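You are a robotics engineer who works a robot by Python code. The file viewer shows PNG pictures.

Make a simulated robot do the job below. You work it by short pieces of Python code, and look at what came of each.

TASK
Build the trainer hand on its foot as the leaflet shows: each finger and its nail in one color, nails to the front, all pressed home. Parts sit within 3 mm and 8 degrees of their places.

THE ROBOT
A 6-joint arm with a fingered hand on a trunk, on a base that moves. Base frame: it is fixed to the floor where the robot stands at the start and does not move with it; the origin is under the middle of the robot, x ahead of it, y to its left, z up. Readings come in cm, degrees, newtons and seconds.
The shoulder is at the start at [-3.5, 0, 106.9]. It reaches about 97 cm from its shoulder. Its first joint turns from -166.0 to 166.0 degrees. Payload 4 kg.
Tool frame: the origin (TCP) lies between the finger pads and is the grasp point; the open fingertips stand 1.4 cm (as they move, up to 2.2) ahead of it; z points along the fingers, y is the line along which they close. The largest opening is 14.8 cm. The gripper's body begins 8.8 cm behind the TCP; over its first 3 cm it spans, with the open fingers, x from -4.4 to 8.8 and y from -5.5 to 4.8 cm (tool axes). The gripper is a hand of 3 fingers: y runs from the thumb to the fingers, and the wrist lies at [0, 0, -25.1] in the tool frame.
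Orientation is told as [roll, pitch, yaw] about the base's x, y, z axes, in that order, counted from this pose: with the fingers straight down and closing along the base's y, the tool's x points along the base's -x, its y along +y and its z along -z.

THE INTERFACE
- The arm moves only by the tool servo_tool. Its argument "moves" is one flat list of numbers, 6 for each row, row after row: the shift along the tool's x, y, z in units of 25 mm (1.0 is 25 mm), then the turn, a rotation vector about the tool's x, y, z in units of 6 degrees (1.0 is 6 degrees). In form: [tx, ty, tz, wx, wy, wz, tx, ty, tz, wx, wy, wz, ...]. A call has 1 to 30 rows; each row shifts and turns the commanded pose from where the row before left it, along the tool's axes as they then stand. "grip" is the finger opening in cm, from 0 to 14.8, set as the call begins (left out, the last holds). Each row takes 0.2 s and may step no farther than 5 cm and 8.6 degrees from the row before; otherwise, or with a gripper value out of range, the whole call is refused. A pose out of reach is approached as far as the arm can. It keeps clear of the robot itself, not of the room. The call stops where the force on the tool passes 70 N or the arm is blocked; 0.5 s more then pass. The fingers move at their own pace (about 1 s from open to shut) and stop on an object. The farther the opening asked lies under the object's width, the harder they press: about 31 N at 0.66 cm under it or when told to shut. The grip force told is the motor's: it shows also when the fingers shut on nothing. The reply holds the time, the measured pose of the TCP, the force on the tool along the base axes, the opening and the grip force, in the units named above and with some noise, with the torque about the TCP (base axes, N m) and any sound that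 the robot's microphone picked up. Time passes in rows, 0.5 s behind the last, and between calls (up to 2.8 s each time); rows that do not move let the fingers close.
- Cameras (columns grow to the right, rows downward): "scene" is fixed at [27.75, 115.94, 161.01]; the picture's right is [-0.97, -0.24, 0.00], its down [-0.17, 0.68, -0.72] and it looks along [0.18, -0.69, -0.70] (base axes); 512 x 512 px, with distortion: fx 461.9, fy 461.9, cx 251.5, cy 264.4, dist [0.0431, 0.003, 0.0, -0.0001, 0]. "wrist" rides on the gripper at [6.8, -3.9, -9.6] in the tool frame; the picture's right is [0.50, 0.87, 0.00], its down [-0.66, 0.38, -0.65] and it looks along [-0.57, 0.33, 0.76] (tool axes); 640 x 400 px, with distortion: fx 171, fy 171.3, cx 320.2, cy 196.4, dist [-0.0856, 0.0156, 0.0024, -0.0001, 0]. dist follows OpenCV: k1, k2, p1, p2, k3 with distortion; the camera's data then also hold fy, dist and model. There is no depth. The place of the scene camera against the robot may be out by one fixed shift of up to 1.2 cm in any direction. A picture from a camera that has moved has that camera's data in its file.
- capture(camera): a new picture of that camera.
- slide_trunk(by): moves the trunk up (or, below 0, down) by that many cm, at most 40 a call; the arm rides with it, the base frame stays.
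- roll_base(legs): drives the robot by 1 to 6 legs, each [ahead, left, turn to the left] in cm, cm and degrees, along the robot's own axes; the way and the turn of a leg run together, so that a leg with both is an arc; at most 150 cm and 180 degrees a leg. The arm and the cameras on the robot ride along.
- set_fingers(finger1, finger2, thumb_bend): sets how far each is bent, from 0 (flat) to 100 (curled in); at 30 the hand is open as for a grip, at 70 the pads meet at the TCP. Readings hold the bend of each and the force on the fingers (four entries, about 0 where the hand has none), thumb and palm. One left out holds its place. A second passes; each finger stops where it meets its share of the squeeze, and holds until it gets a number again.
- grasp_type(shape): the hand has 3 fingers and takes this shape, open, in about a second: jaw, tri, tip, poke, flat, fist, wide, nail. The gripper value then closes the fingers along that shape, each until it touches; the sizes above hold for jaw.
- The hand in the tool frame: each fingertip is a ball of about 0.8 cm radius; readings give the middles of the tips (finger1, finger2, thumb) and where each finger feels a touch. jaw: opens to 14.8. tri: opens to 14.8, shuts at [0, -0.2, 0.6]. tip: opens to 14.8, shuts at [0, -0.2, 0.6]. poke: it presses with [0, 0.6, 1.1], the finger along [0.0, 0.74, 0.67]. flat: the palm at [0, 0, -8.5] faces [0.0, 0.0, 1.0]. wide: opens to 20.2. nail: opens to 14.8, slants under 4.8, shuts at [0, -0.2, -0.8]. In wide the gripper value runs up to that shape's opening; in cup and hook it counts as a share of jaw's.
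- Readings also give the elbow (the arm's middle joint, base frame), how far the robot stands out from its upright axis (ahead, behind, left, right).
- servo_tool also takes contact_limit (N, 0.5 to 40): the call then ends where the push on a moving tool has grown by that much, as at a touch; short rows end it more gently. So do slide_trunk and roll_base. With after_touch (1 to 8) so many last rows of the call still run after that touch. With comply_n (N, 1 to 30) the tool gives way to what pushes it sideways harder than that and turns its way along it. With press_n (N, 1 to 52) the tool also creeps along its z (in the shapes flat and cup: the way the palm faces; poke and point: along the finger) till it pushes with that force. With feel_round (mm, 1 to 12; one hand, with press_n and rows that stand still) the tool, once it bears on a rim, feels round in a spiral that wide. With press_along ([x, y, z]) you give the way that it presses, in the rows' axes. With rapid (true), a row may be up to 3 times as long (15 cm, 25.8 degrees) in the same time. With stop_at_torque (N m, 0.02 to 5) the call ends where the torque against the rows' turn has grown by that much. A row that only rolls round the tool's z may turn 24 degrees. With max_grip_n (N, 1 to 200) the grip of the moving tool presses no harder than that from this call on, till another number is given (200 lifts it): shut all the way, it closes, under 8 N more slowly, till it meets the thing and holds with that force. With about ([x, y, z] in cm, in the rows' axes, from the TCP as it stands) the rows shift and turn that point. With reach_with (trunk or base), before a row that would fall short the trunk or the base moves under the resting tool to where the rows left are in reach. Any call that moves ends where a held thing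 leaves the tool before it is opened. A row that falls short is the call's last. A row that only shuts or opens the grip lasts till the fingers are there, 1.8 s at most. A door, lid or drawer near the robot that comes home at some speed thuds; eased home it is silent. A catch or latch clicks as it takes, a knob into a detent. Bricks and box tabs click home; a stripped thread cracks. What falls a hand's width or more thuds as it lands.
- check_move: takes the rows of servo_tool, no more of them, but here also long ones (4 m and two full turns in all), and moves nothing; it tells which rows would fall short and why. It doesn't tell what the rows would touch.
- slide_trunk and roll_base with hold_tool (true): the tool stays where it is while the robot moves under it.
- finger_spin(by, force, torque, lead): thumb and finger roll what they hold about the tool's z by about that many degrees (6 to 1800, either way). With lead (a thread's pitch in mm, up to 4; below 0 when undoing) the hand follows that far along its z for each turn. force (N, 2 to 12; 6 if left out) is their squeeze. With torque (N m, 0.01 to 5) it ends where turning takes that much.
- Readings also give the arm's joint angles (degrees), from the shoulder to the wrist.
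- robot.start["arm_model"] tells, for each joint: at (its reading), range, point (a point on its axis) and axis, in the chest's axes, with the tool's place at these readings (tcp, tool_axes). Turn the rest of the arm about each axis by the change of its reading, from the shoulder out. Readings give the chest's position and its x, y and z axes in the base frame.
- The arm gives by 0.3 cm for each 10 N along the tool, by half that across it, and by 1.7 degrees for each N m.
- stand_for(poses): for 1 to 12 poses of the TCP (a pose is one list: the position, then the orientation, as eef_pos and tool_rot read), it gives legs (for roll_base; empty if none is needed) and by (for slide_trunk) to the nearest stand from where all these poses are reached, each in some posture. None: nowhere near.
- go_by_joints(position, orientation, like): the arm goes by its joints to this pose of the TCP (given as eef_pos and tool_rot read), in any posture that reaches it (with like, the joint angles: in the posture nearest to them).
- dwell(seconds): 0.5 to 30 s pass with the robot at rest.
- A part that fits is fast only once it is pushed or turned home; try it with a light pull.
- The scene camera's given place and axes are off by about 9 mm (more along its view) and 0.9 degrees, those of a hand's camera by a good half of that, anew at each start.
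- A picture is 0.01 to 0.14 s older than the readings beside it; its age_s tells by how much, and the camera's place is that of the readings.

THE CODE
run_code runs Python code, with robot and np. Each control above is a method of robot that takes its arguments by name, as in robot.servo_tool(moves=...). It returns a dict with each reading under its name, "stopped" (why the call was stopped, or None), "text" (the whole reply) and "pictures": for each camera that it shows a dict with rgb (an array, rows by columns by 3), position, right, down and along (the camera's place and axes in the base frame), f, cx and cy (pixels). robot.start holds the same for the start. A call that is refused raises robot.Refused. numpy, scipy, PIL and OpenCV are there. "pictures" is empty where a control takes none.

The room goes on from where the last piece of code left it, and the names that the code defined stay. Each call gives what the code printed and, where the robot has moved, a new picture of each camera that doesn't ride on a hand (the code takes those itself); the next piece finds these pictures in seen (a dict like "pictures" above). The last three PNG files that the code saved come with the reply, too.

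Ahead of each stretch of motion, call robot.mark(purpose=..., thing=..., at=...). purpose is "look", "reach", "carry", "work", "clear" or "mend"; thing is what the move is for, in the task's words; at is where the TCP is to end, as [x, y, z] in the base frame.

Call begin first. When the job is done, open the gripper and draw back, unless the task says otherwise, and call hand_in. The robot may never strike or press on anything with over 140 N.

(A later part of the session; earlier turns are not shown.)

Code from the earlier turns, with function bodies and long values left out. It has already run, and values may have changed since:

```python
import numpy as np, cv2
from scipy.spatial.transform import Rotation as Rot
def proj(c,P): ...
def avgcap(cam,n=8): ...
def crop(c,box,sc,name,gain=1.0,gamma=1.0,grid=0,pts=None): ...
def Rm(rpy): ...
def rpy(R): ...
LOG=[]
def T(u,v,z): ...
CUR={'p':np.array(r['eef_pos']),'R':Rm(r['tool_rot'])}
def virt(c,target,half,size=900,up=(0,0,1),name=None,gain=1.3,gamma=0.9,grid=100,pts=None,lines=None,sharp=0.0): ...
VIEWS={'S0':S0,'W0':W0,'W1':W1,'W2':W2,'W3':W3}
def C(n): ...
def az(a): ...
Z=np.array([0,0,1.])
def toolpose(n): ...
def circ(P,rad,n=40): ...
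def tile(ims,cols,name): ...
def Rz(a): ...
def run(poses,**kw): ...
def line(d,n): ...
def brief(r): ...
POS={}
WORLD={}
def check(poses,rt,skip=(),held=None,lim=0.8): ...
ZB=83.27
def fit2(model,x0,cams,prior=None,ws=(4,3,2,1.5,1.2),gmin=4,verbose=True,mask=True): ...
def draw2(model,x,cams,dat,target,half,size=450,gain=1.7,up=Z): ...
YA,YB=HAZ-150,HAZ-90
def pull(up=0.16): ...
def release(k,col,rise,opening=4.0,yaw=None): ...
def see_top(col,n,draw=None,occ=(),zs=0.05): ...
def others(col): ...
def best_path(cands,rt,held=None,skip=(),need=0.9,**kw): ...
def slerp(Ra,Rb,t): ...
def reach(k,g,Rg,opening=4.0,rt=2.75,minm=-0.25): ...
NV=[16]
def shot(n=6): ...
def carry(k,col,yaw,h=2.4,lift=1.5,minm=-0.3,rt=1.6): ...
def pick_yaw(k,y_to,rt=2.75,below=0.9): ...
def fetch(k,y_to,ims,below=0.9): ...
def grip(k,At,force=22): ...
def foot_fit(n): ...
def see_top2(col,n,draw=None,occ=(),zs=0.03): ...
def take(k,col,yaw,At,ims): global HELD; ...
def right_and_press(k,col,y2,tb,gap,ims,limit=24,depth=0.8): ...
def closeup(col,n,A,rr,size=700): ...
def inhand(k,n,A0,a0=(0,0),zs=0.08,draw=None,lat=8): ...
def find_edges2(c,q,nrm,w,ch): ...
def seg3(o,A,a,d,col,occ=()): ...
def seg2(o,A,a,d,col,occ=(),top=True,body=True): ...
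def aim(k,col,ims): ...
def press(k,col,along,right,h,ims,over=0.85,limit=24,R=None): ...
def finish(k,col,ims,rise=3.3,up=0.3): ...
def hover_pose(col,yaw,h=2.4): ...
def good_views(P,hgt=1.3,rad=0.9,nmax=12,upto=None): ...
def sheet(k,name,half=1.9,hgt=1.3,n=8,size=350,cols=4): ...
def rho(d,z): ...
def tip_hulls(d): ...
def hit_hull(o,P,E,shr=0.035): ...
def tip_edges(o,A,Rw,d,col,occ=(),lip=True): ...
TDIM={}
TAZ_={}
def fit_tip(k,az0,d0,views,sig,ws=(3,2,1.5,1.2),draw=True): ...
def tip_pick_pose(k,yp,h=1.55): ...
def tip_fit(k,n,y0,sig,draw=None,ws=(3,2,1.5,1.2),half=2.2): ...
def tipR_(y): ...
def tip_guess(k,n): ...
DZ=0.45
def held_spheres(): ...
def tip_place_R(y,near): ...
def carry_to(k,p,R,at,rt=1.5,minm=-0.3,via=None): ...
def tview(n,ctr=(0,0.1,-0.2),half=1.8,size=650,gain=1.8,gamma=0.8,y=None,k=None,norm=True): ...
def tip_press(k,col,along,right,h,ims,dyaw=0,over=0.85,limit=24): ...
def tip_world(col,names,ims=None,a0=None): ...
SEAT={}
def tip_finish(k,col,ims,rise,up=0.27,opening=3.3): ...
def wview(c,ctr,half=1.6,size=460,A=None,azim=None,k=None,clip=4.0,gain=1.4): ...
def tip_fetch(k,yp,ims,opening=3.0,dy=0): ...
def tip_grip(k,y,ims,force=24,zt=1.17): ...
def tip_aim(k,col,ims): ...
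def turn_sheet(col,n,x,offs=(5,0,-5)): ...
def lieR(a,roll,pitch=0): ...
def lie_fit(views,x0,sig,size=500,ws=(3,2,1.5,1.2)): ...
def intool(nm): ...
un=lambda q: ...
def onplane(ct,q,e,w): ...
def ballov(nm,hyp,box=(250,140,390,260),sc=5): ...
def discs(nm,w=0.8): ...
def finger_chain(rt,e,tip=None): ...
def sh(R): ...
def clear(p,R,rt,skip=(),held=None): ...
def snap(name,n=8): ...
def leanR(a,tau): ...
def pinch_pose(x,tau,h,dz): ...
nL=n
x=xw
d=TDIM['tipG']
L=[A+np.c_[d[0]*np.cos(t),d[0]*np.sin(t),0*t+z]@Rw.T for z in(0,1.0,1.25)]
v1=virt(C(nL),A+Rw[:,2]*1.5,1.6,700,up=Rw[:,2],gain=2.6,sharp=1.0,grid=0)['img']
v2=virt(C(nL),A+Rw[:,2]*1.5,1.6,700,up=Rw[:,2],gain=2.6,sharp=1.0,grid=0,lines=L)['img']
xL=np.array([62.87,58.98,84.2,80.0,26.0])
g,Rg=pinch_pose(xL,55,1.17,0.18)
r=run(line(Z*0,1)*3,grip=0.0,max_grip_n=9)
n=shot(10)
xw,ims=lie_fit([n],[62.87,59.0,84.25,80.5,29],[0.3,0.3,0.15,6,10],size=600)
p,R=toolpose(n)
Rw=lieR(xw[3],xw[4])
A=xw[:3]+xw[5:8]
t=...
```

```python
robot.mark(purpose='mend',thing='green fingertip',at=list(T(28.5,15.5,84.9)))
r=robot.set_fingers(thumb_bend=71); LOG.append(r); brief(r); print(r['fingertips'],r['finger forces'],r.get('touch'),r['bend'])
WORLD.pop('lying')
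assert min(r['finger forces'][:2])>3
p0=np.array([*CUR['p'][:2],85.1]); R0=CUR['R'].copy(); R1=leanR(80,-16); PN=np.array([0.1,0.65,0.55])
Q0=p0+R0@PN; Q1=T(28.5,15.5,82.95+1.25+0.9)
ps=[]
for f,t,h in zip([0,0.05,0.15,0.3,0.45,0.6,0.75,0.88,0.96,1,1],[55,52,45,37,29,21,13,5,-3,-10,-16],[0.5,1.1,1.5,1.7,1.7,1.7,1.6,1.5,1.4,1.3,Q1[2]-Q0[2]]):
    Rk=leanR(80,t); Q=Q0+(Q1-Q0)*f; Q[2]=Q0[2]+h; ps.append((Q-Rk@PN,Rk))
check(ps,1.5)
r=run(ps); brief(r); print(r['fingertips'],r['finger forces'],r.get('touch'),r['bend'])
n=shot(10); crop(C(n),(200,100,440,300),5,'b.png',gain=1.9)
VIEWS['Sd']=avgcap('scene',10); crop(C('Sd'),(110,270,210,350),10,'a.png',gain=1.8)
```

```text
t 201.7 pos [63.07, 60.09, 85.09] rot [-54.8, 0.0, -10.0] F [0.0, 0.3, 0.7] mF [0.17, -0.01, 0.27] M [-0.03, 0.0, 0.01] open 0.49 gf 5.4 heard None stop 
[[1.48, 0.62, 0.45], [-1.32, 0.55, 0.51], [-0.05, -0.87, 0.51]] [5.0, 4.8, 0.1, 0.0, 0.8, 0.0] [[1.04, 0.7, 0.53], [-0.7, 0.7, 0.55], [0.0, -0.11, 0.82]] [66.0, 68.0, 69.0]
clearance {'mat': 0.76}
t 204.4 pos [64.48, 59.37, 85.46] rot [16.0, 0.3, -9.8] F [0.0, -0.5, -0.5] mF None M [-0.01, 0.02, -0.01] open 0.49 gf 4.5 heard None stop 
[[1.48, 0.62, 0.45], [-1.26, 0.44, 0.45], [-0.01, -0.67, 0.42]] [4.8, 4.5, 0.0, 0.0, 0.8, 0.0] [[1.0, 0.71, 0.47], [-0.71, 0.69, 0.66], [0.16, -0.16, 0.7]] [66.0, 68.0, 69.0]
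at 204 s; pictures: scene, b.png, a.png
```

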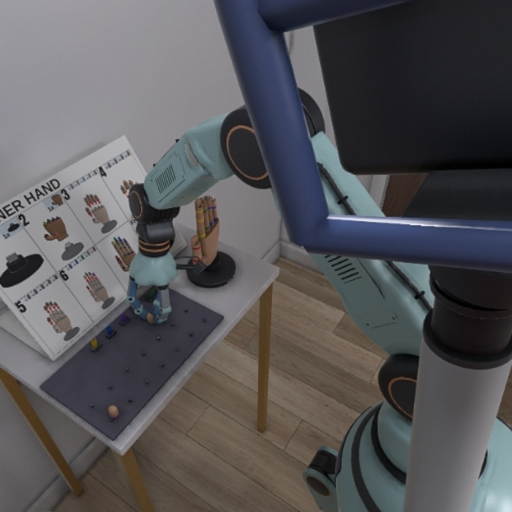

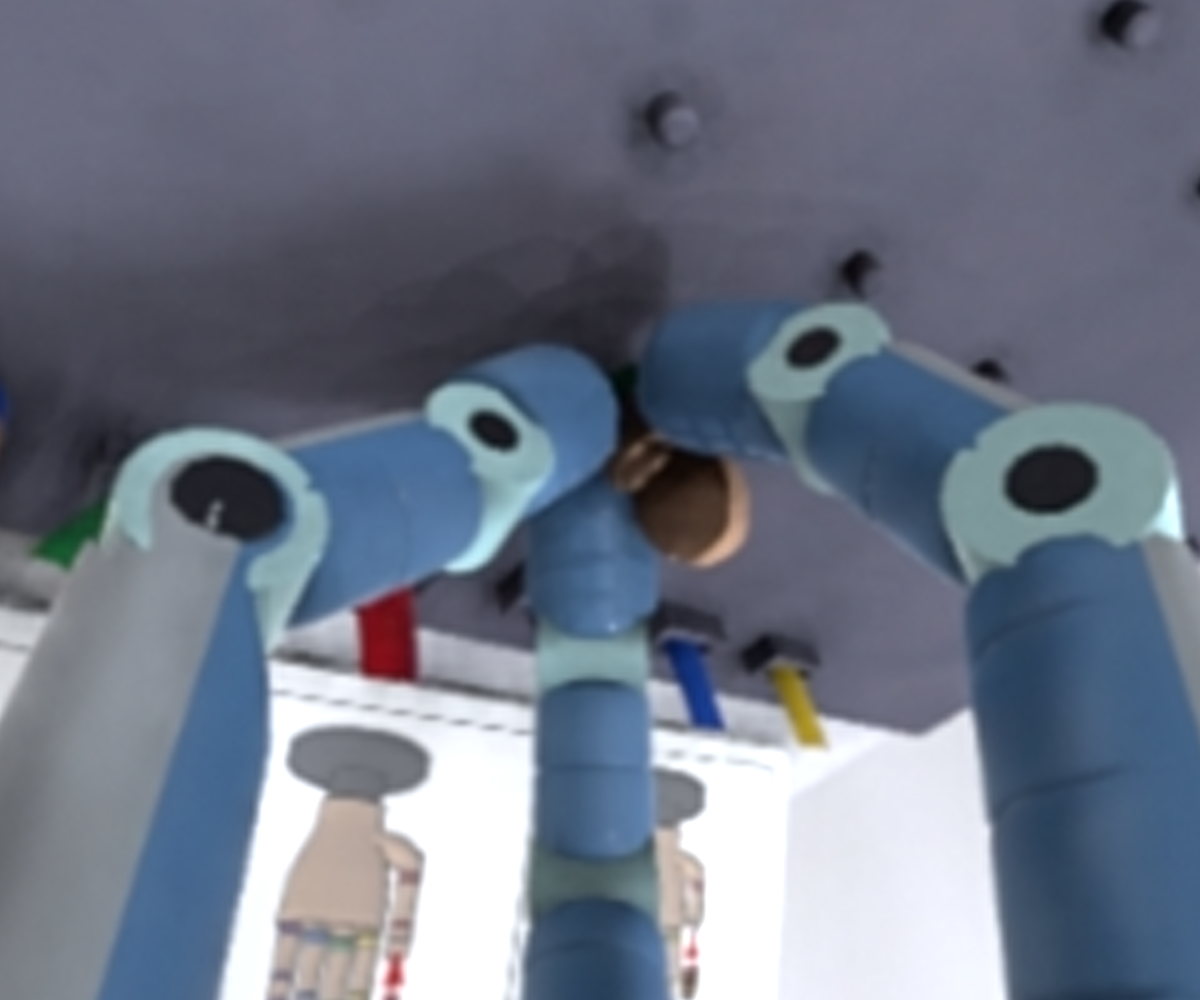

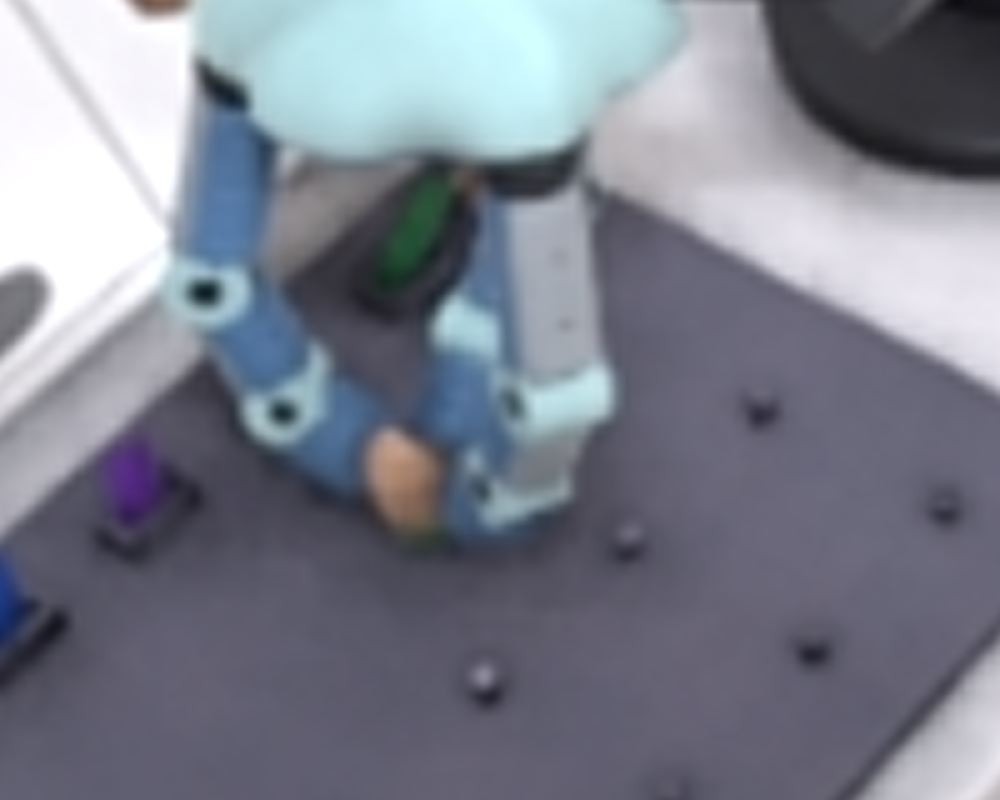

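```python
def free_fit(k,views,x0,sig,size=500,ws=(3,2,1.5,1.2)):
    cams=[C(v) for v in views]; nv=len(cams)
    RR=lambda x:Rot.from_rotvec([-x[4],x[3],0],degrees=True).as_matrix()@Rz(x[5])
    m=lambda x,i,c:tip_edges(c['position'],x[:3]+x[6+3*i:9+3*i],RR(x),TDIM[k],k[-1])
    x0=np.r_[x0,np.zeros(3*nv)]
    x,sd,dat=fit2(m,x0,cams,prior=lambda x:(x-x0)/np.r_[sig,np.ones(3*nv)*0.05],ws=ws)
    print(np.round(x[:6],2),np.round(sd[:6],2))
    return x,RR(x),draw2(m,x,cams,dat,x[:3]+RR(x)[:,2]*1.4,2.4,size,gain=1.9)
p,R=toolpose(n); a_t=np.array([0,np.sin(np.radians(32)),-np.cos(np.radians(32))]); A0=p+R@(np.array([0.1,0.85,0.25])-a_t*1.0); a=R@a_t
x,Rw,ims=free_fit('tipG',[n],np.r_[A0,np.degrees(a[:2]),230],[0.2,0.2,0.2,5,5,8],size=600); tile(ims,1,'a.png')
print('lean',np.round(np.degrees(np.arccos(Rw[2,2])),1),'toward',np.round(np.degrees(np.arctan2(Rw[1,2],Rw[0,2]))),'low rim',x[2]-0.88*np.hypot(*Rw[:2,2])-ZB)
for t in r['fingertips']: P=p+R@(np.array(t)-Z*0.33); print(np.round(Rw.T@(P-x[:3]),2),'above mat',round(P[2]-ZB,2))
```

```text
n [57] mad [0.17] [ 64.36  59.58  83.86  13.49  35.57 246.39] [0.09 0.06 0.08 1.87 1.22 1.25]
lean 38.0 toward 69.0 low rim 0.05151974244824942
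[ 0.8  -1.38  1.24] above mat 2.02
[0.5  1.35 1.24] above mat 1.92
[1.7  0.3  0.74] above mat 2.23
at 204 s; pictures: a.png
```

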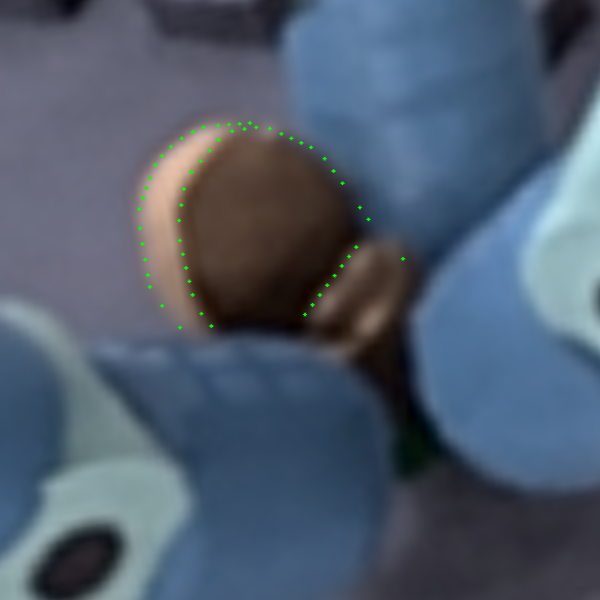

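```python
def free_fit2(k,views,x0,sig,extra,size=500,ws=(3,2,1.5,1.2),sv=0.08):
    cams=[C(v) for v in views]; nv=len(cams)
    RR=lambda x:Rot.from_rotvec([-x[4],x[3],0],degrees=True).as_matrix()@Rz(x[5])
    m=lambda x,i,c:tip_edges(c['position'],x[:3]+x[6+3*i:9+3*i],RR(x),TDIM[k],k[-1],lip=False)
    x0=np.r_[x0,np.zeros(3*nv)]
    x,sd,dat=fit2(m,x0,cams,prior=lambda x:np.r_[(x-x0)/np.r_[sig,np.ones(3*nv)*sv],extra(x[:3],RR(x))],ws=ws)
    print(np.round(x[:6],2),np.round(sd[:6],2),np.round(x[6:],2))
    return x,RR(x),draw2(m,x,cams,dat,x[:3]+RR(x)[:,2]*1.4,2.4,size,gain=1.9)
TC=[p+R@(np.array(t)-Z*0.33) for t in([1.0,0.71,0.52],[-0.71,0.69,0.6],[0.08,-0.13,0.76])]
ex=lambda A,Rw:np.r_[[(np.hypot(*(Rw.T@(P-A))[:2])-0.88)/0.02 for P in TC],((Rw.T@(TC[0]-A))[2]-1.0)/0.04]
x,Rw,ims=free_fit2('tipG',[n,'Sd'],np.r_[A0,np.degrees(a[:2]),230],[0.2,0.2,0.2,5,5,8],ex,size=600); tile(ims,2,'a.png')
print('lean',np.round(np.degrees(np.arccos(Rw[2,2])),1),'toward',np.round(np.degrees(np.arctan2(Rw[1,2],Rw[0,2]))),'low rim',x[2]-0.88*np.hypot(*Rw[:2,2])-ZB)
for t in r['fingertips']: P=p+R@(np.array(t)-Z*0.33); print(np.round(Rw.T@(P-x[:3]),2),'above mat',round(P[2]-ZB,2))
tile([crop(intool('W%d'%(NV[0]-i)),(300,160,370,230),9,None,gain=2.4) for i in(1,0)],2,'b.png')
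```

```text
n [44, 38] mad [0.26, 0.46] [ 64.22  59.56  84.18  13.31  36.43 246.89] [0.04 0.03 0.03 1.98 1.01 1.47] [-0.01 -0.06 -0.1   0.01 -0.08  0.06]
lean 38.8 toward 70.0 low rim 0.35733258978112303
[ 0.55 -1.26  1.03] above mat 2.02
[0.27 1.47 1.02] above mat 1.92
[1.46 0.41 0.51] above mat 2.23
at 204 s; pictures: a.png, b.png
```

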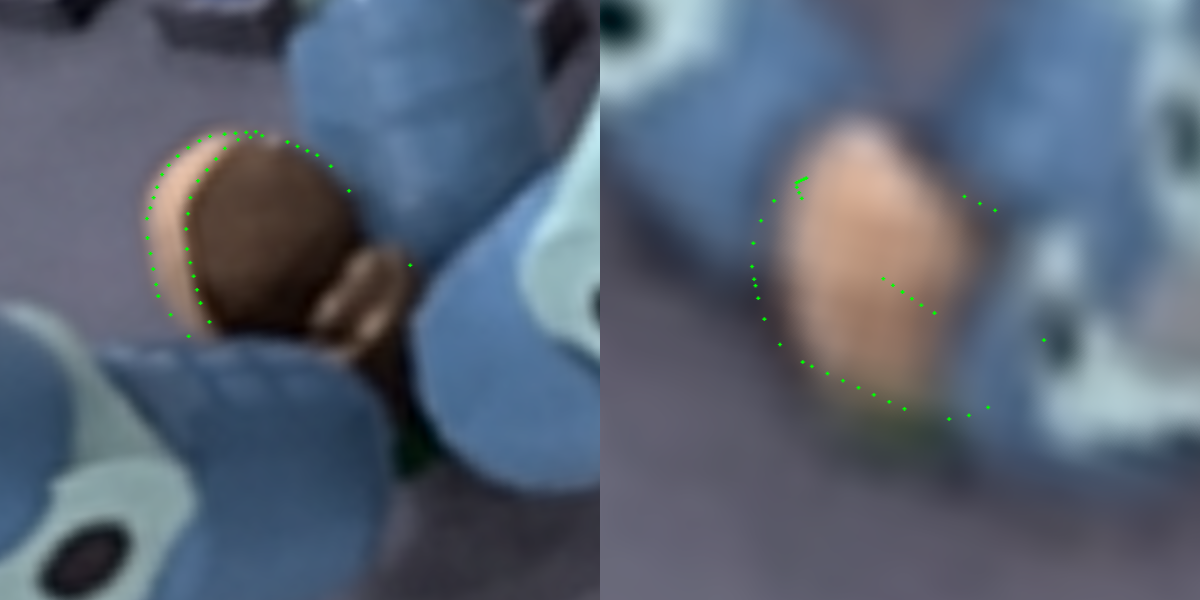

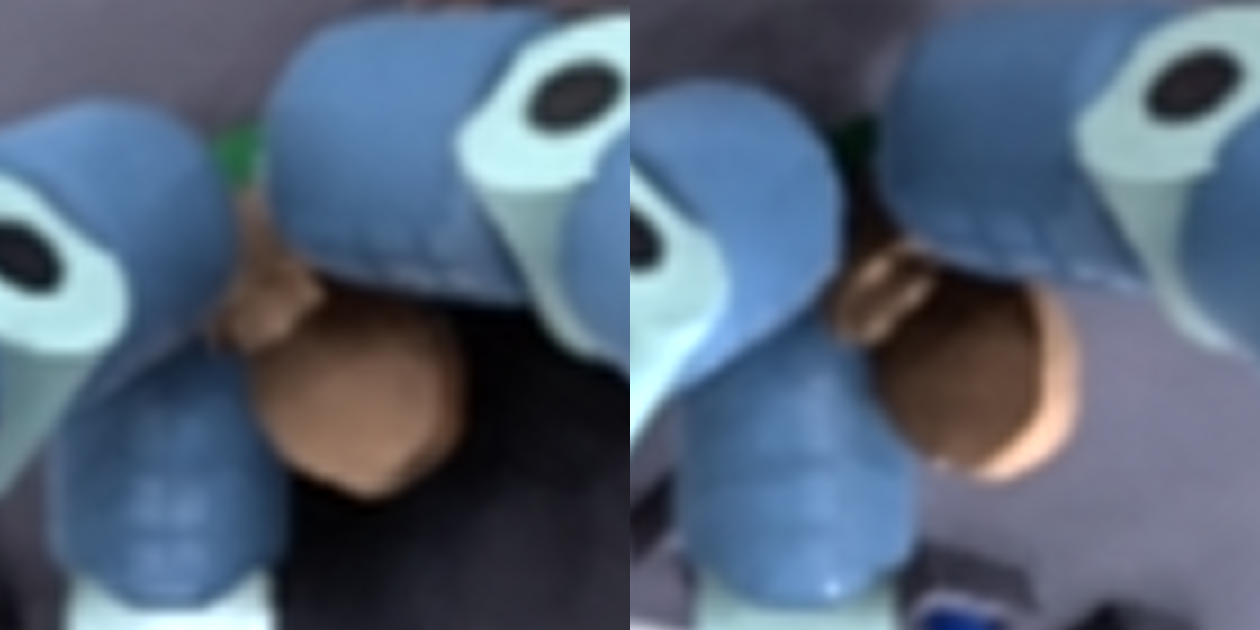

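```python
def wire(A,Rw,k):
    d=TDIM[k]; L=[]
    for z in(0,d[1],d[2]): L.append(A+np.c_[d[0]*np.cos(tt),d[0]*np.sin(tt),0*tt+z]@Rw.T)
    w=np.sqrt(d[0]**2-d[3]**2); zs=np.linspace(d[2],d[7],25); ww=np.sqrt(np.maximum(rho(d,zs)**2-d[3]**2,0))
    L.append(A+np.vstack([np.c_[0*zs+d[3],ww,zs],np.c_[0*zs+d[3],-ww,zs][::-1],[[d[3],w,d[2]]]])@Rw.T)
    L.append(A+np.c_[-rho(d,zs),0*zs,zs]@Rw.T)
    L.append(A+np.array([[d[9],-d[10],d[11]],[d[9],d[10],d[11]],[d[9]+.13,d[10],d[11]],[d[9]+.13,-d[10],d[11]],[d[9],-d[10],d[11]]])@Rw.T); return L
tt=np.linspace(0,2*np.pi,25); ims=[[],[]]
for b in(25,35,45):
    a_t=np.array([0,np.sin(np.radians(b)),-np.cos(np.radians(b))]); A=p+R@(np.array([0.13,0.85,0.25])-a_t*1.0); ez=R@a_t
    ex0=R@np.array([0,-np.cos(np.radians(b)),-np.sin(np.radians(b))]); ex_=ex0*np.cos(0.4)+R[:,0]*np.sin(0.4); Rw=np.c_[ex_,np.cross(ez,ex_),ez]
    for i,v in enumerate((n,'Sd')): ims[i].append(virt(C(v),p+Z*0.3,2.4,450,gain=2.0,sharp=0.5,grid=0,lines=wire(A,Rw,'tipG'))['img'])
tile(ims[0]+ims[1],3,'a.png')
```

```text
at 204 s; pictures: a.png
```

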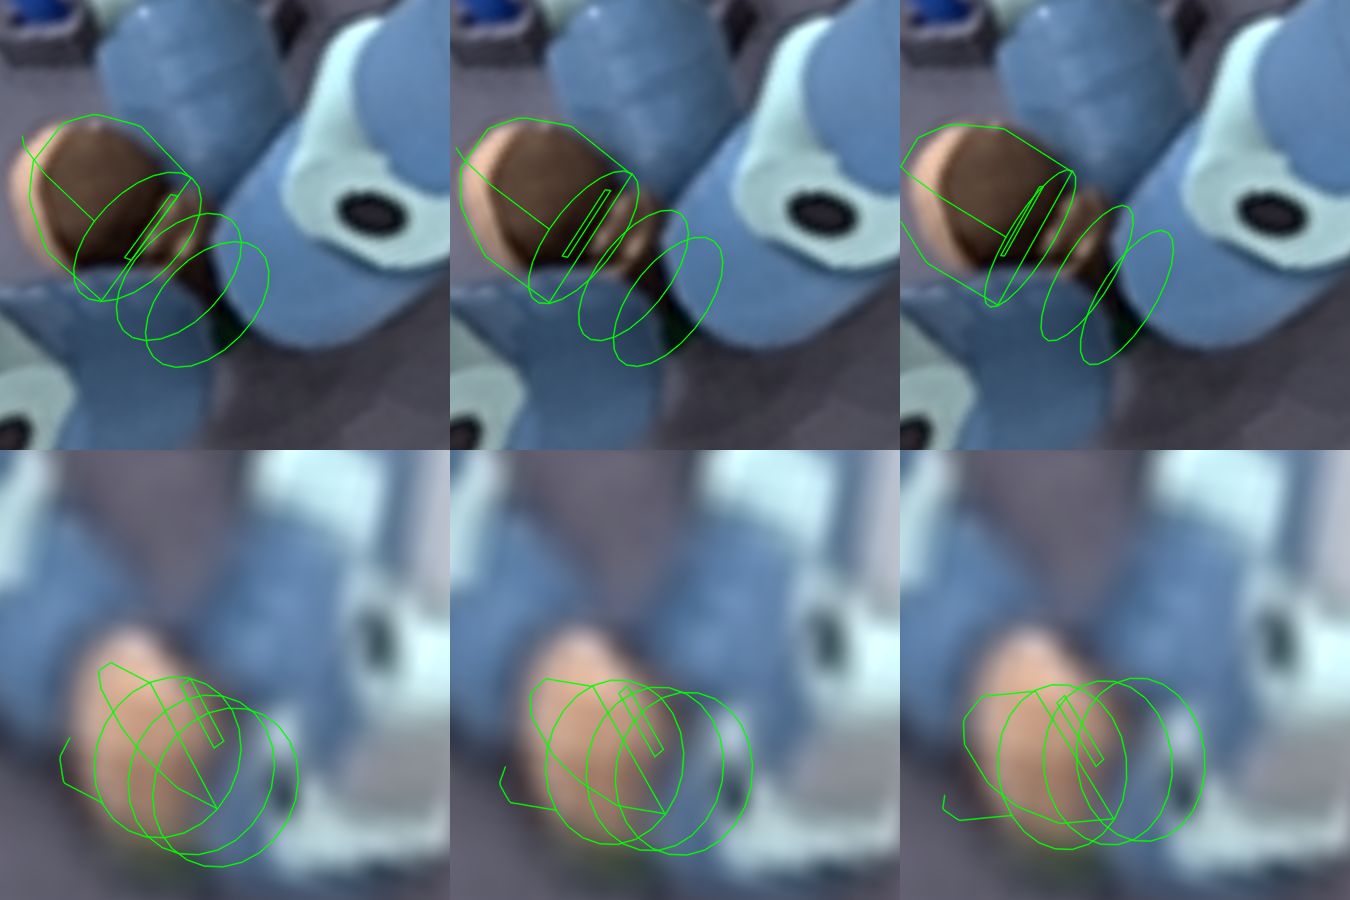

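```python
print(n,R,ez,Z,a,A0, rpy(R)); print(toolpose(n)); print(proj(C('Sd'),p),proj(C('Sd'),p+Z*3))
```

```text
W77 [[-0.96788897  0.23223575 -0.09621587]
 [ 0.24652334  0.95177516 -0.18262061]
 [ 0.04916484 -0.20047593 -0.97846421]] [0.23225037 0.80213894 0.55012079] [0. 0. 1.] [0.20466188 0.65923506 0.72354865] [64.27247461 59.4536532  84.32304408] [44.07344437  4.77426169 -4.4606221 ]
(array([64.40057897, 59.32488219, 85.45669685]), array([[-0.96788897,  0.23223575, -0.09621587],
       [ 0.24652334,  0.95177516, -0.18262061],
       [ 0.04916484, -0.20047593, -0.97846421]]))
[153.66753955 314.33446475] [151.57543133 304.91977772]
at 204 s; pictures: none, as the robot has not moved
```

```python
R0=np.diag([-1.,1,-1]); print(rpy(CUR['R']))
import types
used=set()
def names(co):
    s=set(co.co_names)
    for c_ in co.co_consts:
        if isinstance(c_,types.CodeType): s|=names(c_)
    return s
G_=globals()
for k_,f_ in list(G_.items()):
    if isinstance(f_,types.FunctionType) and f_.__globals__ is G_: used|={u_ for u_ in names(f_.__code__) if u_ in G_ and not isinstance(G_[u_],(types.FunctionType,types.ModuleType))}
print(sorted(used))
snap(n,10); p,R=toolpose(n); print(rpy(R))
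a_t=np.array([0,np.sin(np.radians(32)),-np.cos(np.radians(32))]); A0=p+R@(np.array([0.1,0.85,0.25])-a_t*1.0); a=R@a_t
TC=[p+R@(np.array(t)-Z*0.33) for t in([1.0,0.71,0.52],[-0.71,0.69,0.6],[0.08,-0.13,0.76])]
x,Rw,ims=free_fit2('tipG',[n,'Sd'],np.r_[A0,np.degrees(a[:2]),235],[0.2,0.2,0.2,5,5,8],ex,size=600); tile(ims,2,'a.png')
print('lean',np.round(np.degrees(np.arccos(Rw[2,2])),1),'toward',np.round(np.degrees(np.arctan2(Rw[1,2],Rw[0,2]))),'low rim',x[2]-0.88*np.hypot(*Rw[:2,2])-ZB)
for t in r['fingertips']: P=p+R@(np.array(t)-Z*0.33); print(np.round(Rw.T@(P-x[:3]),2),'above mat',round(P[2]-ZB,2))
```

```text
[ 16.   0. -10.]
['BIAS', 'CAL', 'CH', 'CUR', 'ConvexHull', 'DIM', 'DONE', 'DZ', 'FA', 'FD', 'GC', 'GV', 'HAZ', 'HC', 'HELD', 'HT', 'LAST', 'LEAF', 'LOG', 'LOOK', 'NAME', 'NV', 'O', 'OBS', 'PIN', 'POS', 'PPC', 'PT', 'R0', 'RN', 'Rb', 'Rot', 'SEAT', 'SEEN', 'Slerp', 'TAZ_', 'TC', 'TDIM', 'TIPW', 'TOP', 'TOPR', 'U', 'V', 'VIEWS', 'WORLD', 'Z', 'ZB', 'ZM', '_hc', 'robot', 'tN', 'tb', 'tt', 'x', 'xp']
[15.98969871  0.27179577 -9.82456002]
n [45, 42] mad [0.28, 0.16] [ 64.47  60.31  84.45   0.93  10.6  251.57] [0.03 0.02 0.04 1.33 0.86 1.25] [ 0.02 -0.04 -0.12  0.01 -0.04  0.03]
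lean 10.6 toward 85.0 low rim 1.012651937169423
[ 0.54 -1.27  1.06] above mat 2.26
[0.28 1.47 0.92] above mat 2.19
[1.47 0.37 0.48] above mat 1.92
at 204 s; pictures: a.png
```

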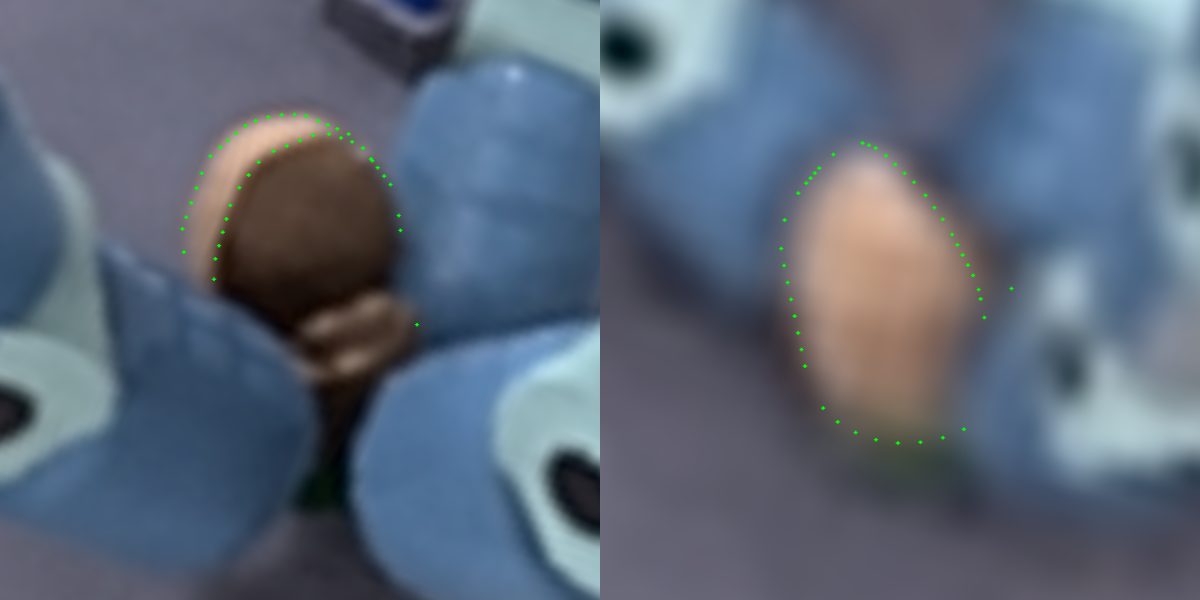

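```python
Rk=leanR(80,-14.5); Qn=CUR['p']+CUR['R']@PN; pk=Qn-Rk@PN
robot.mark(purpose='mend',thing='green fingertip',at=list(pk-Z*0.95))
r=run([(pk-Z*h,Rk) for h in(0.3,0.55,0.72,0.86,0.98)],contact_limit=1.5); brief(r); print(r['fingertips'],r['finger forces'],r.get('touch'))
n=shot(8); p,R=toolpose(n)
TC=[p+R@(np.array(t)-Z*0.33) for t in r['touch'] if t is not None]
x2,Rw,ims=free_fit2('tipG',[n],np.r_[x[:2],x[2]-0.98,x[3],x[4]+1.5,x[5]],[0.1,0.1,0.1,3,3,3],ex,size=600); tile(ims,1,'a.png')
print('lean',np.round(np.degrees(np.arccos(Rw[2,2])),1),'low rim',x2[2]-0.88*np.hypot(*Rw[:2,2])-ZB)
```

```text
t 205.6 pos [64.38, 59.51, 84.61] rot [14.4, 0.2, -9.8] F [0.2, -0.4, 0.7] mF None M [0.01, 0.0, 0.02] open 0.49 gf 5.6 heard None stop 
[[1.48, 0.62, 0.45], [-1.26, 0.44, 0.45], [-0.01, -0.67, 0.42]] [4.9, 4.6, 0.0, 0.1, 0.8, 0.1] [[0.98, 0.66, 0.55], [-0.74, 0.68, 0.56], [0.07, -0.13, 0.65]]
n [47] mad [0.21] [ 64.42  60.28  83.47   1.67  11.45 250.66] [0.03 0.02 0.04 1.65 1.1  1.22] [ 0.01  0.03 -0.08]
lean 11.6 low rim 0.028194461765082224
at 206 s; pictures: scene, a.png
```

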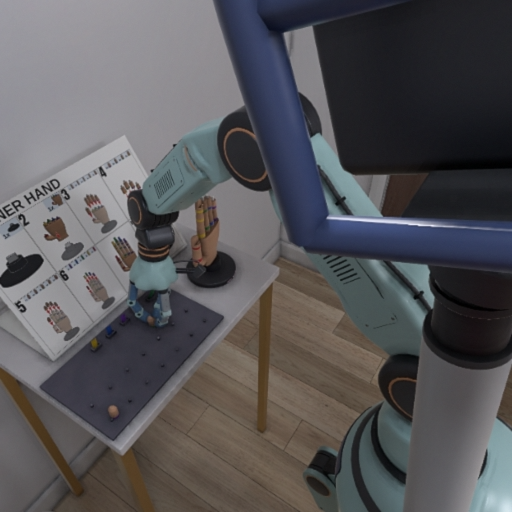

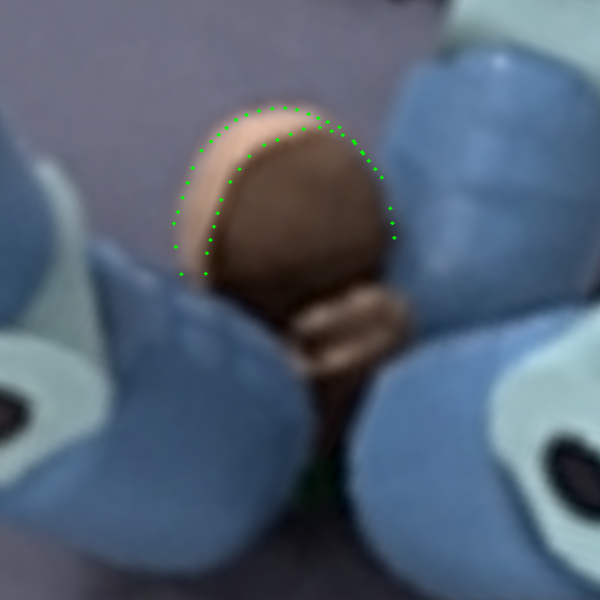

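```python
POS['tipG']=np.array([64.42,60.27,ZB]); TAZ_['tipG']=251.0
R2=Rm([0,0,-10]); p2=POS['tipG']+Z*1.5; p0=CUR['p'].copy(); Rc=CUR['R'].copy()
robot.mark(purpose='mend',thing='green fingertip',at=list(p2))
ps=[(p0+Z*0.15,Rc),(p0+Z*0.2,Rc)]+[(p0+Z*0.2*(1-f)+(p2-p0)*f,slerp(Rc,R2,f)) for f in(0.5,1)]
r=run(ps,grip=3.3); brief(r); print(r['fingertips'],r['finger forces'],r.get('touch'))
n=shot(10); VIEWS['Se']=avgcap('scene',8)
x3,Rw,ims=free_fit2('tipG',[n],np.r_[POS['tipG'],0,0,251],[0.3,0.3,0.03,0.2,0.2,8],lambda A,R_:np.zeros(1),size=600,sv=0.02); ims.append(virt(C(n),POS['tipG']+Z*1.4,2.4,600,gain=1.9,sharp=1,grid=0)['img']); tile(ims,2,'a.png')
```

```text
t 206.9 pos [64.37, 60.33, 84.82] rot [-0.1, -0.1, -9.7] F [-0.4, -0.6, 1.1] mF None M [-0.01, -0.01, 0.0] open 3.22 gf 0.1 heard None stop 
[[2.17, 1.14, 0.59], [-2.13, 1.2, 0.61], [-0.02, -2.42, 0.61]] [0.0, 0.0, 0.0, 0.0, 0.0, 0.0] None
n [44] mad [0.17] [ 64.34  60.    83.3    0.06   0.05 268.  ] [0.03 0.02 0.03 0.2  0.19 1.51] [-0.   -0.    0.01]
at 207 s; pictures: scene, a.png
```

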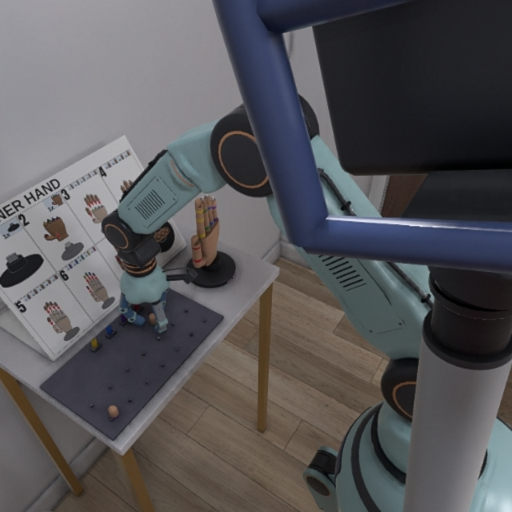

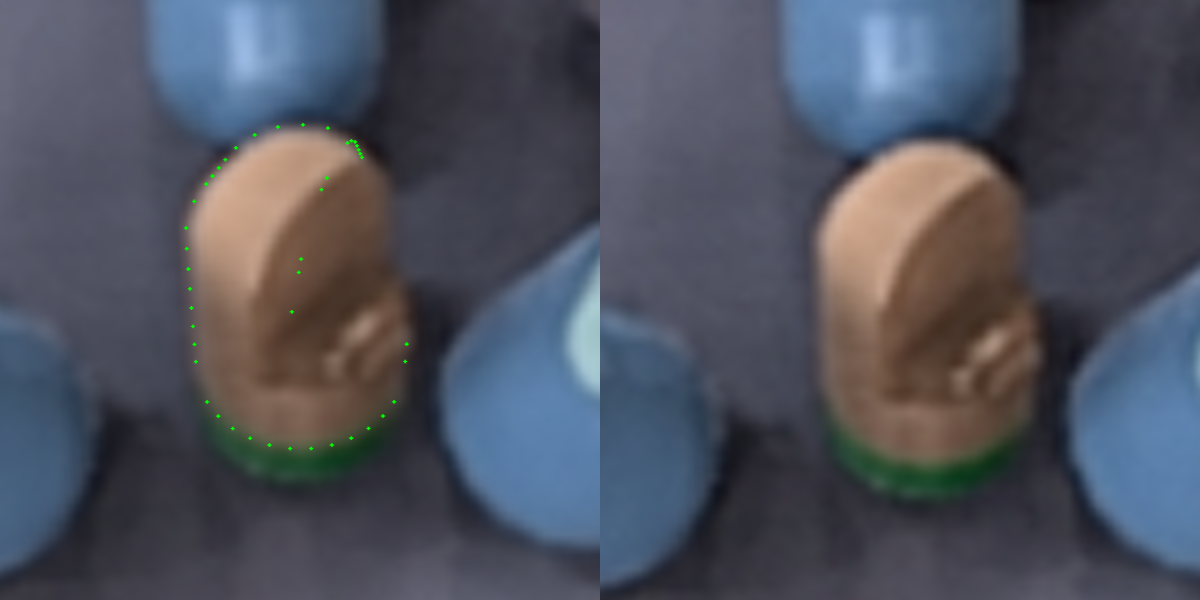

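```python
POS['tipG']=np.array([64.34,60.0,ZB]); ims=[]
for a0 in(244,250,256):
    TAZ_['tipG']=a0; y0=tip_guess('tipG',n); y=tip_fit('tipG',n,y0,[0.3,0.3,0.03,0.1,0.1,6],ims,ws=(2,1.5,1.2))
p,R=toolpose(n); A=p+R@y[:3]
ims+=[wview(C(n),A+Z*1.6,A=A,azim=a0,k='tipG',size=450) for a0 in(244,250,256)]; tile(ims,3,'a.png'); print(A, LOG[-1]["joints allow a turn about the tool's z of"])
```

```text
n [70] mad [0.21] tip in tool [  0.02  -0.31   1.54  -0.01   0.01 -78.38] +- [0.02 0.01 0.02 0.1  0.1  0.69] az -111.4
n [70] mad [0.21] tip in tool [  0.02  -0.31   1.54  -0.     0.01 -78.44] +- [0.02 0.01 0.02 0.1  0.1  0.69] az -111.3
n [70] mad [0.21] tip in tool [  0.02  -0.31   1.54  -0.     0.01 -78.56] +- [0.02 0.01 0.02 0.1  0.1  0.69] az -111.2
[64.34982438 60.00539425 83.28297069] [270.0, -70.0]
at 207 s; pictures: a.png
```

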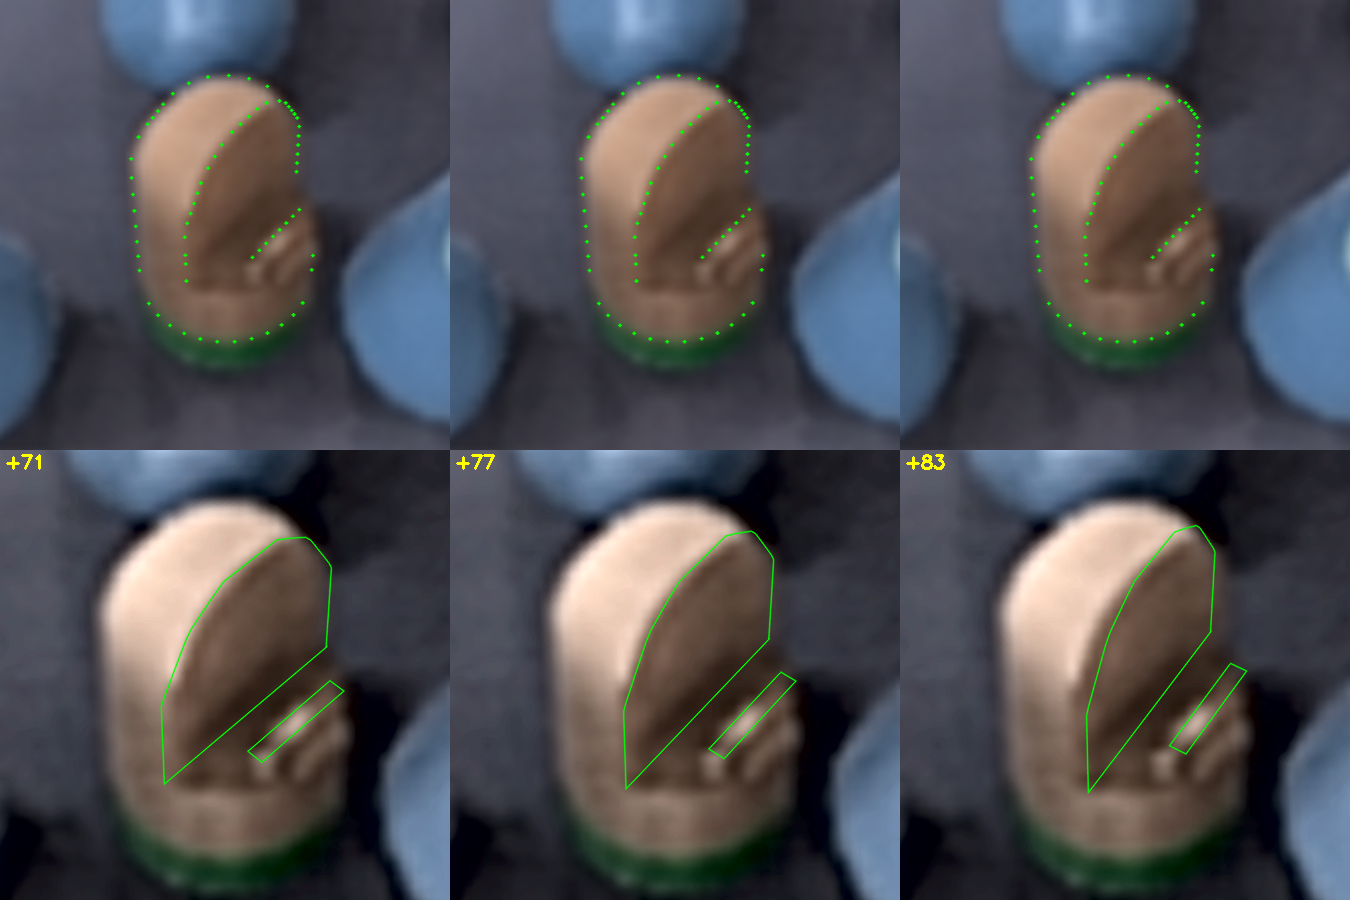

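```python
TAZ_['tipG']=248.6; POS['tipG']=np.array([A[0],A[1],ZB]); WORLD['tipG']=[(POS['tipG'],2.9,0.88)]
YC=YB-120
g,Rg=tip_pick_pose('tipG',YC,1.2); print(rpy(Rg)); p0,Rc=CUR['p'].copy(),CUR['R'].copy()
ps=[(p0+(g-p0)*[1,1,f]*min(1,2.5*f)**np.array([1,1,0]),slerp(Rc,Rg,f)) for f in(0.1,0.28,0.46,0.64,0.82,1)]
check(ps,2.42)
robot.mark(purpose='mend',thing='green fingertip',at=list(g))
r=run(ps); brief(r); ims=[]
n=shot(8); y0=tip_guess('tipG',n); print(np.round(y0,2)); y=tip_fit('tipG',n,y0,[0.15,0.15,0.04,0.1,0.1,2],ims); ims.append(tview(n,y=y,k='tipG',size=450))
assert np.hypot(*y[:2])<0.35
y2=tip_grip('tipG',y,ims,zt=1.14); tile(ims,2,'a.png')
```

```text
[  0.    0.  -51.4]
clearance {'nailR': 0.2, 'nailP': 0.67, 'pin2_12': 0.73, 'tipG': 0.48, 'mat': 0.38}
t 208.6 pos [64.24, 59.95, 84.51] rot [0.1, 0.3, -51.3] F [-0.4, -1.3, 0.6] mF None M [0.04, -0.01, -0.03] open 3.22 gf 0.1 heard None stop 
[  -0.01    0.08    1.22    0.      0.   -119.94]
n [57] mad [0.24] tip in tool [  -0.08    0.04    1.18   -0.     -0.01 -118.51] +- [0.02 0.01 0.03 0.1  0.1  0.73] az -112.8
t 210.8 pos [64.24, 59.98, 84.51] rot [0.1, 0.1, -51.1] F [-0.3, -0.2, 0.6] mF [-0.1, -0.29, -0.05] M [0.03, -0.02, 0.02] open 1.13 gf 16.9 heard None stop 
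[[1.31, 0.77, 0.46], [-1.18, 0.81, 0.65], [0.05, -1.1, 0.46]] [15.1, 15.7, 0.0, 0.0, 15.2, 0.1] [[0.83, 0.64, 0.52], [-0.81, 0.61, 0.62], [0.03, -0.62, 0.68]]
[  -0.03    0.07    1.17    0.      0.   -119.12] tips [0.06 0.26 0.52]
n [25] mad [0.19] tip in tool [   0.01    0.15    1.16    1.07    3.08 -128.98] +- [0.03 0.03 0.03 0.97 0.98 2.4 ] az -102.1
at 211 s; pictures: scene, a.png
```

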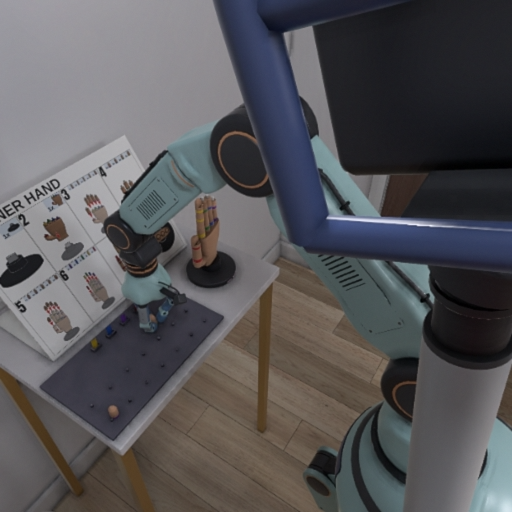

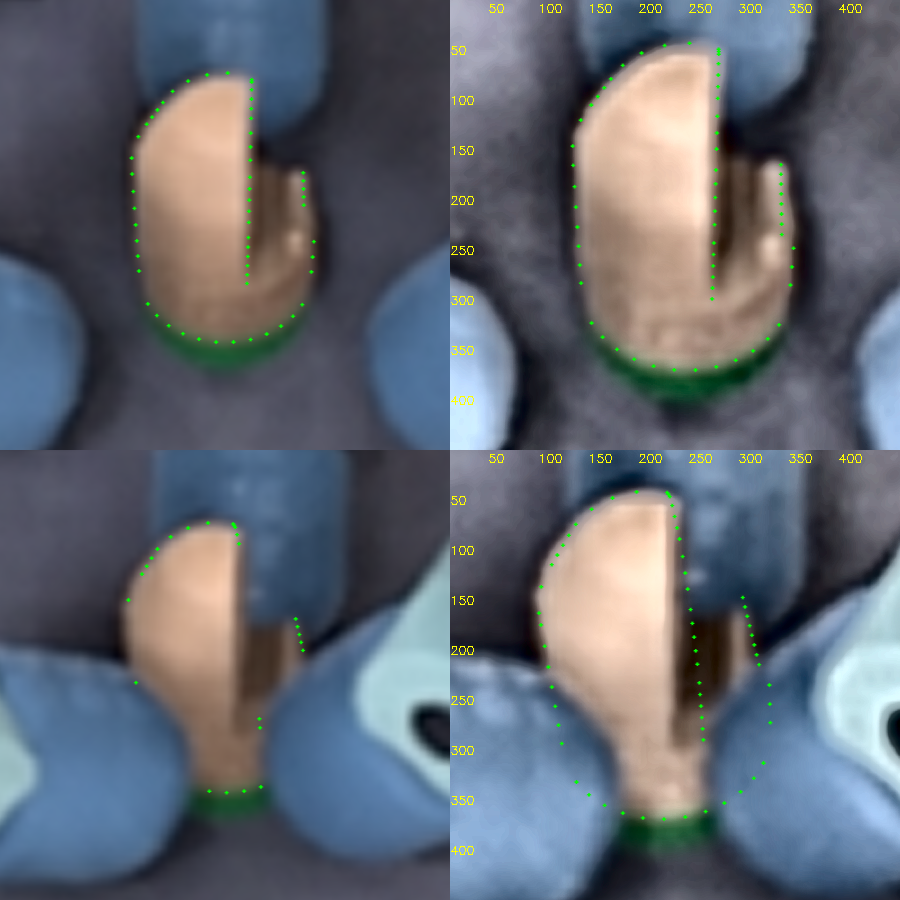

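```python
ims=[]; y0=np.array([0.05,0.22,1.17,0,0,-118.0]); y2=tip_fit('tipG',n,y0,[0.1,0.1,0.03,0.7,0.7,1.5],ims,ws=(2,1.5,1.2))
p,R=toolpose(n); A=p+R@y2[:3]; a0=-51.3+180+118
ims+=[wview(C(n),A+Z*1.6,size=450),tview(n,y=y2,k='tipG',size=450)]+[wview(C(n),A+Z*1.6,A=A,azim=a0+d_,k='tipG',size=450) for d_ in(-4,0,4)]; tile(ims,3,'a.png')
```

```text
n [52] mad [0.19] tip in tool [  -0.05    0.06    1.16   -0.1    -0.5  -118.2 ] +- [0.02 0.02 0.03 0.57 0.4  0.67] az -113.1
at 211 s; pictures: a.png
```

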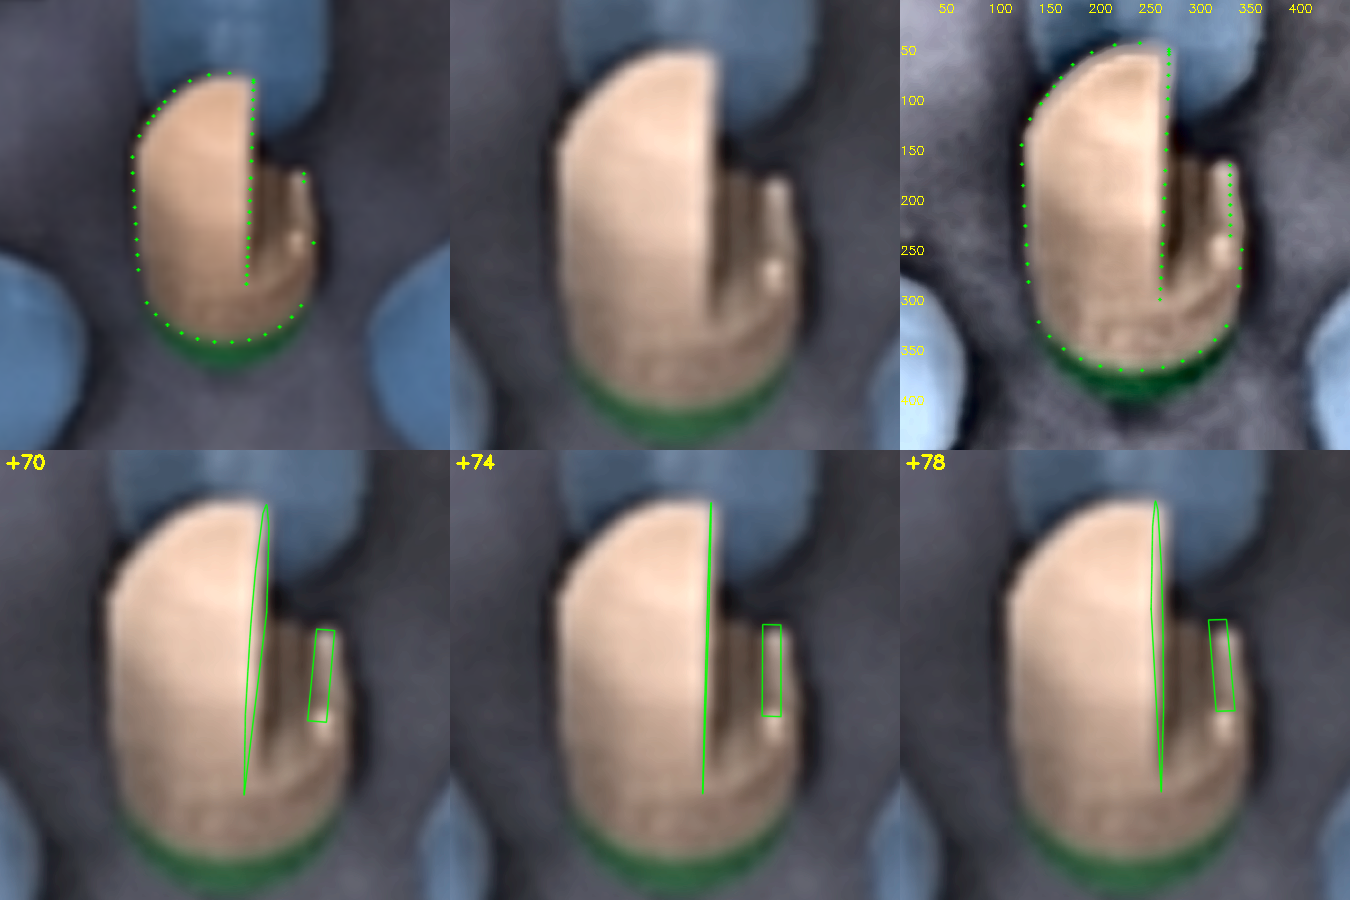

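```python
n='W%d'%NV[0]
ims=[]; y0=np.array([0.05,0.22,1.17,0,0,-118.0]); y2=tip_fit('tipG',n,y0,[0.1,0.1,0.03,0.7,0.7,1.5],ims,ws=(2,1.5,1.2))
p,R=toolpose(n); A=p+R@y2[:3]; a0=-51.3+180+118
ims+=[wview(C(n),A+Z*1.6,size=450),tview(n,y=y2,k='tipG',size=450)]+[wview(C(n),A+Z*1.6,A=A,azim=a0+d_,k='tipG',size=450) for d_ in(-4,0,4)]; tile(ims,3,'a.png')
```

```text
n [49] mad [0.06] tip in tool [   0.1     0.32    1.17   -0.02   -0.09 -120.26] +- [0.03 0.02 0.03 0.59 0.47 0.37] az -110.9
at 211 s; pictures: a.png
```

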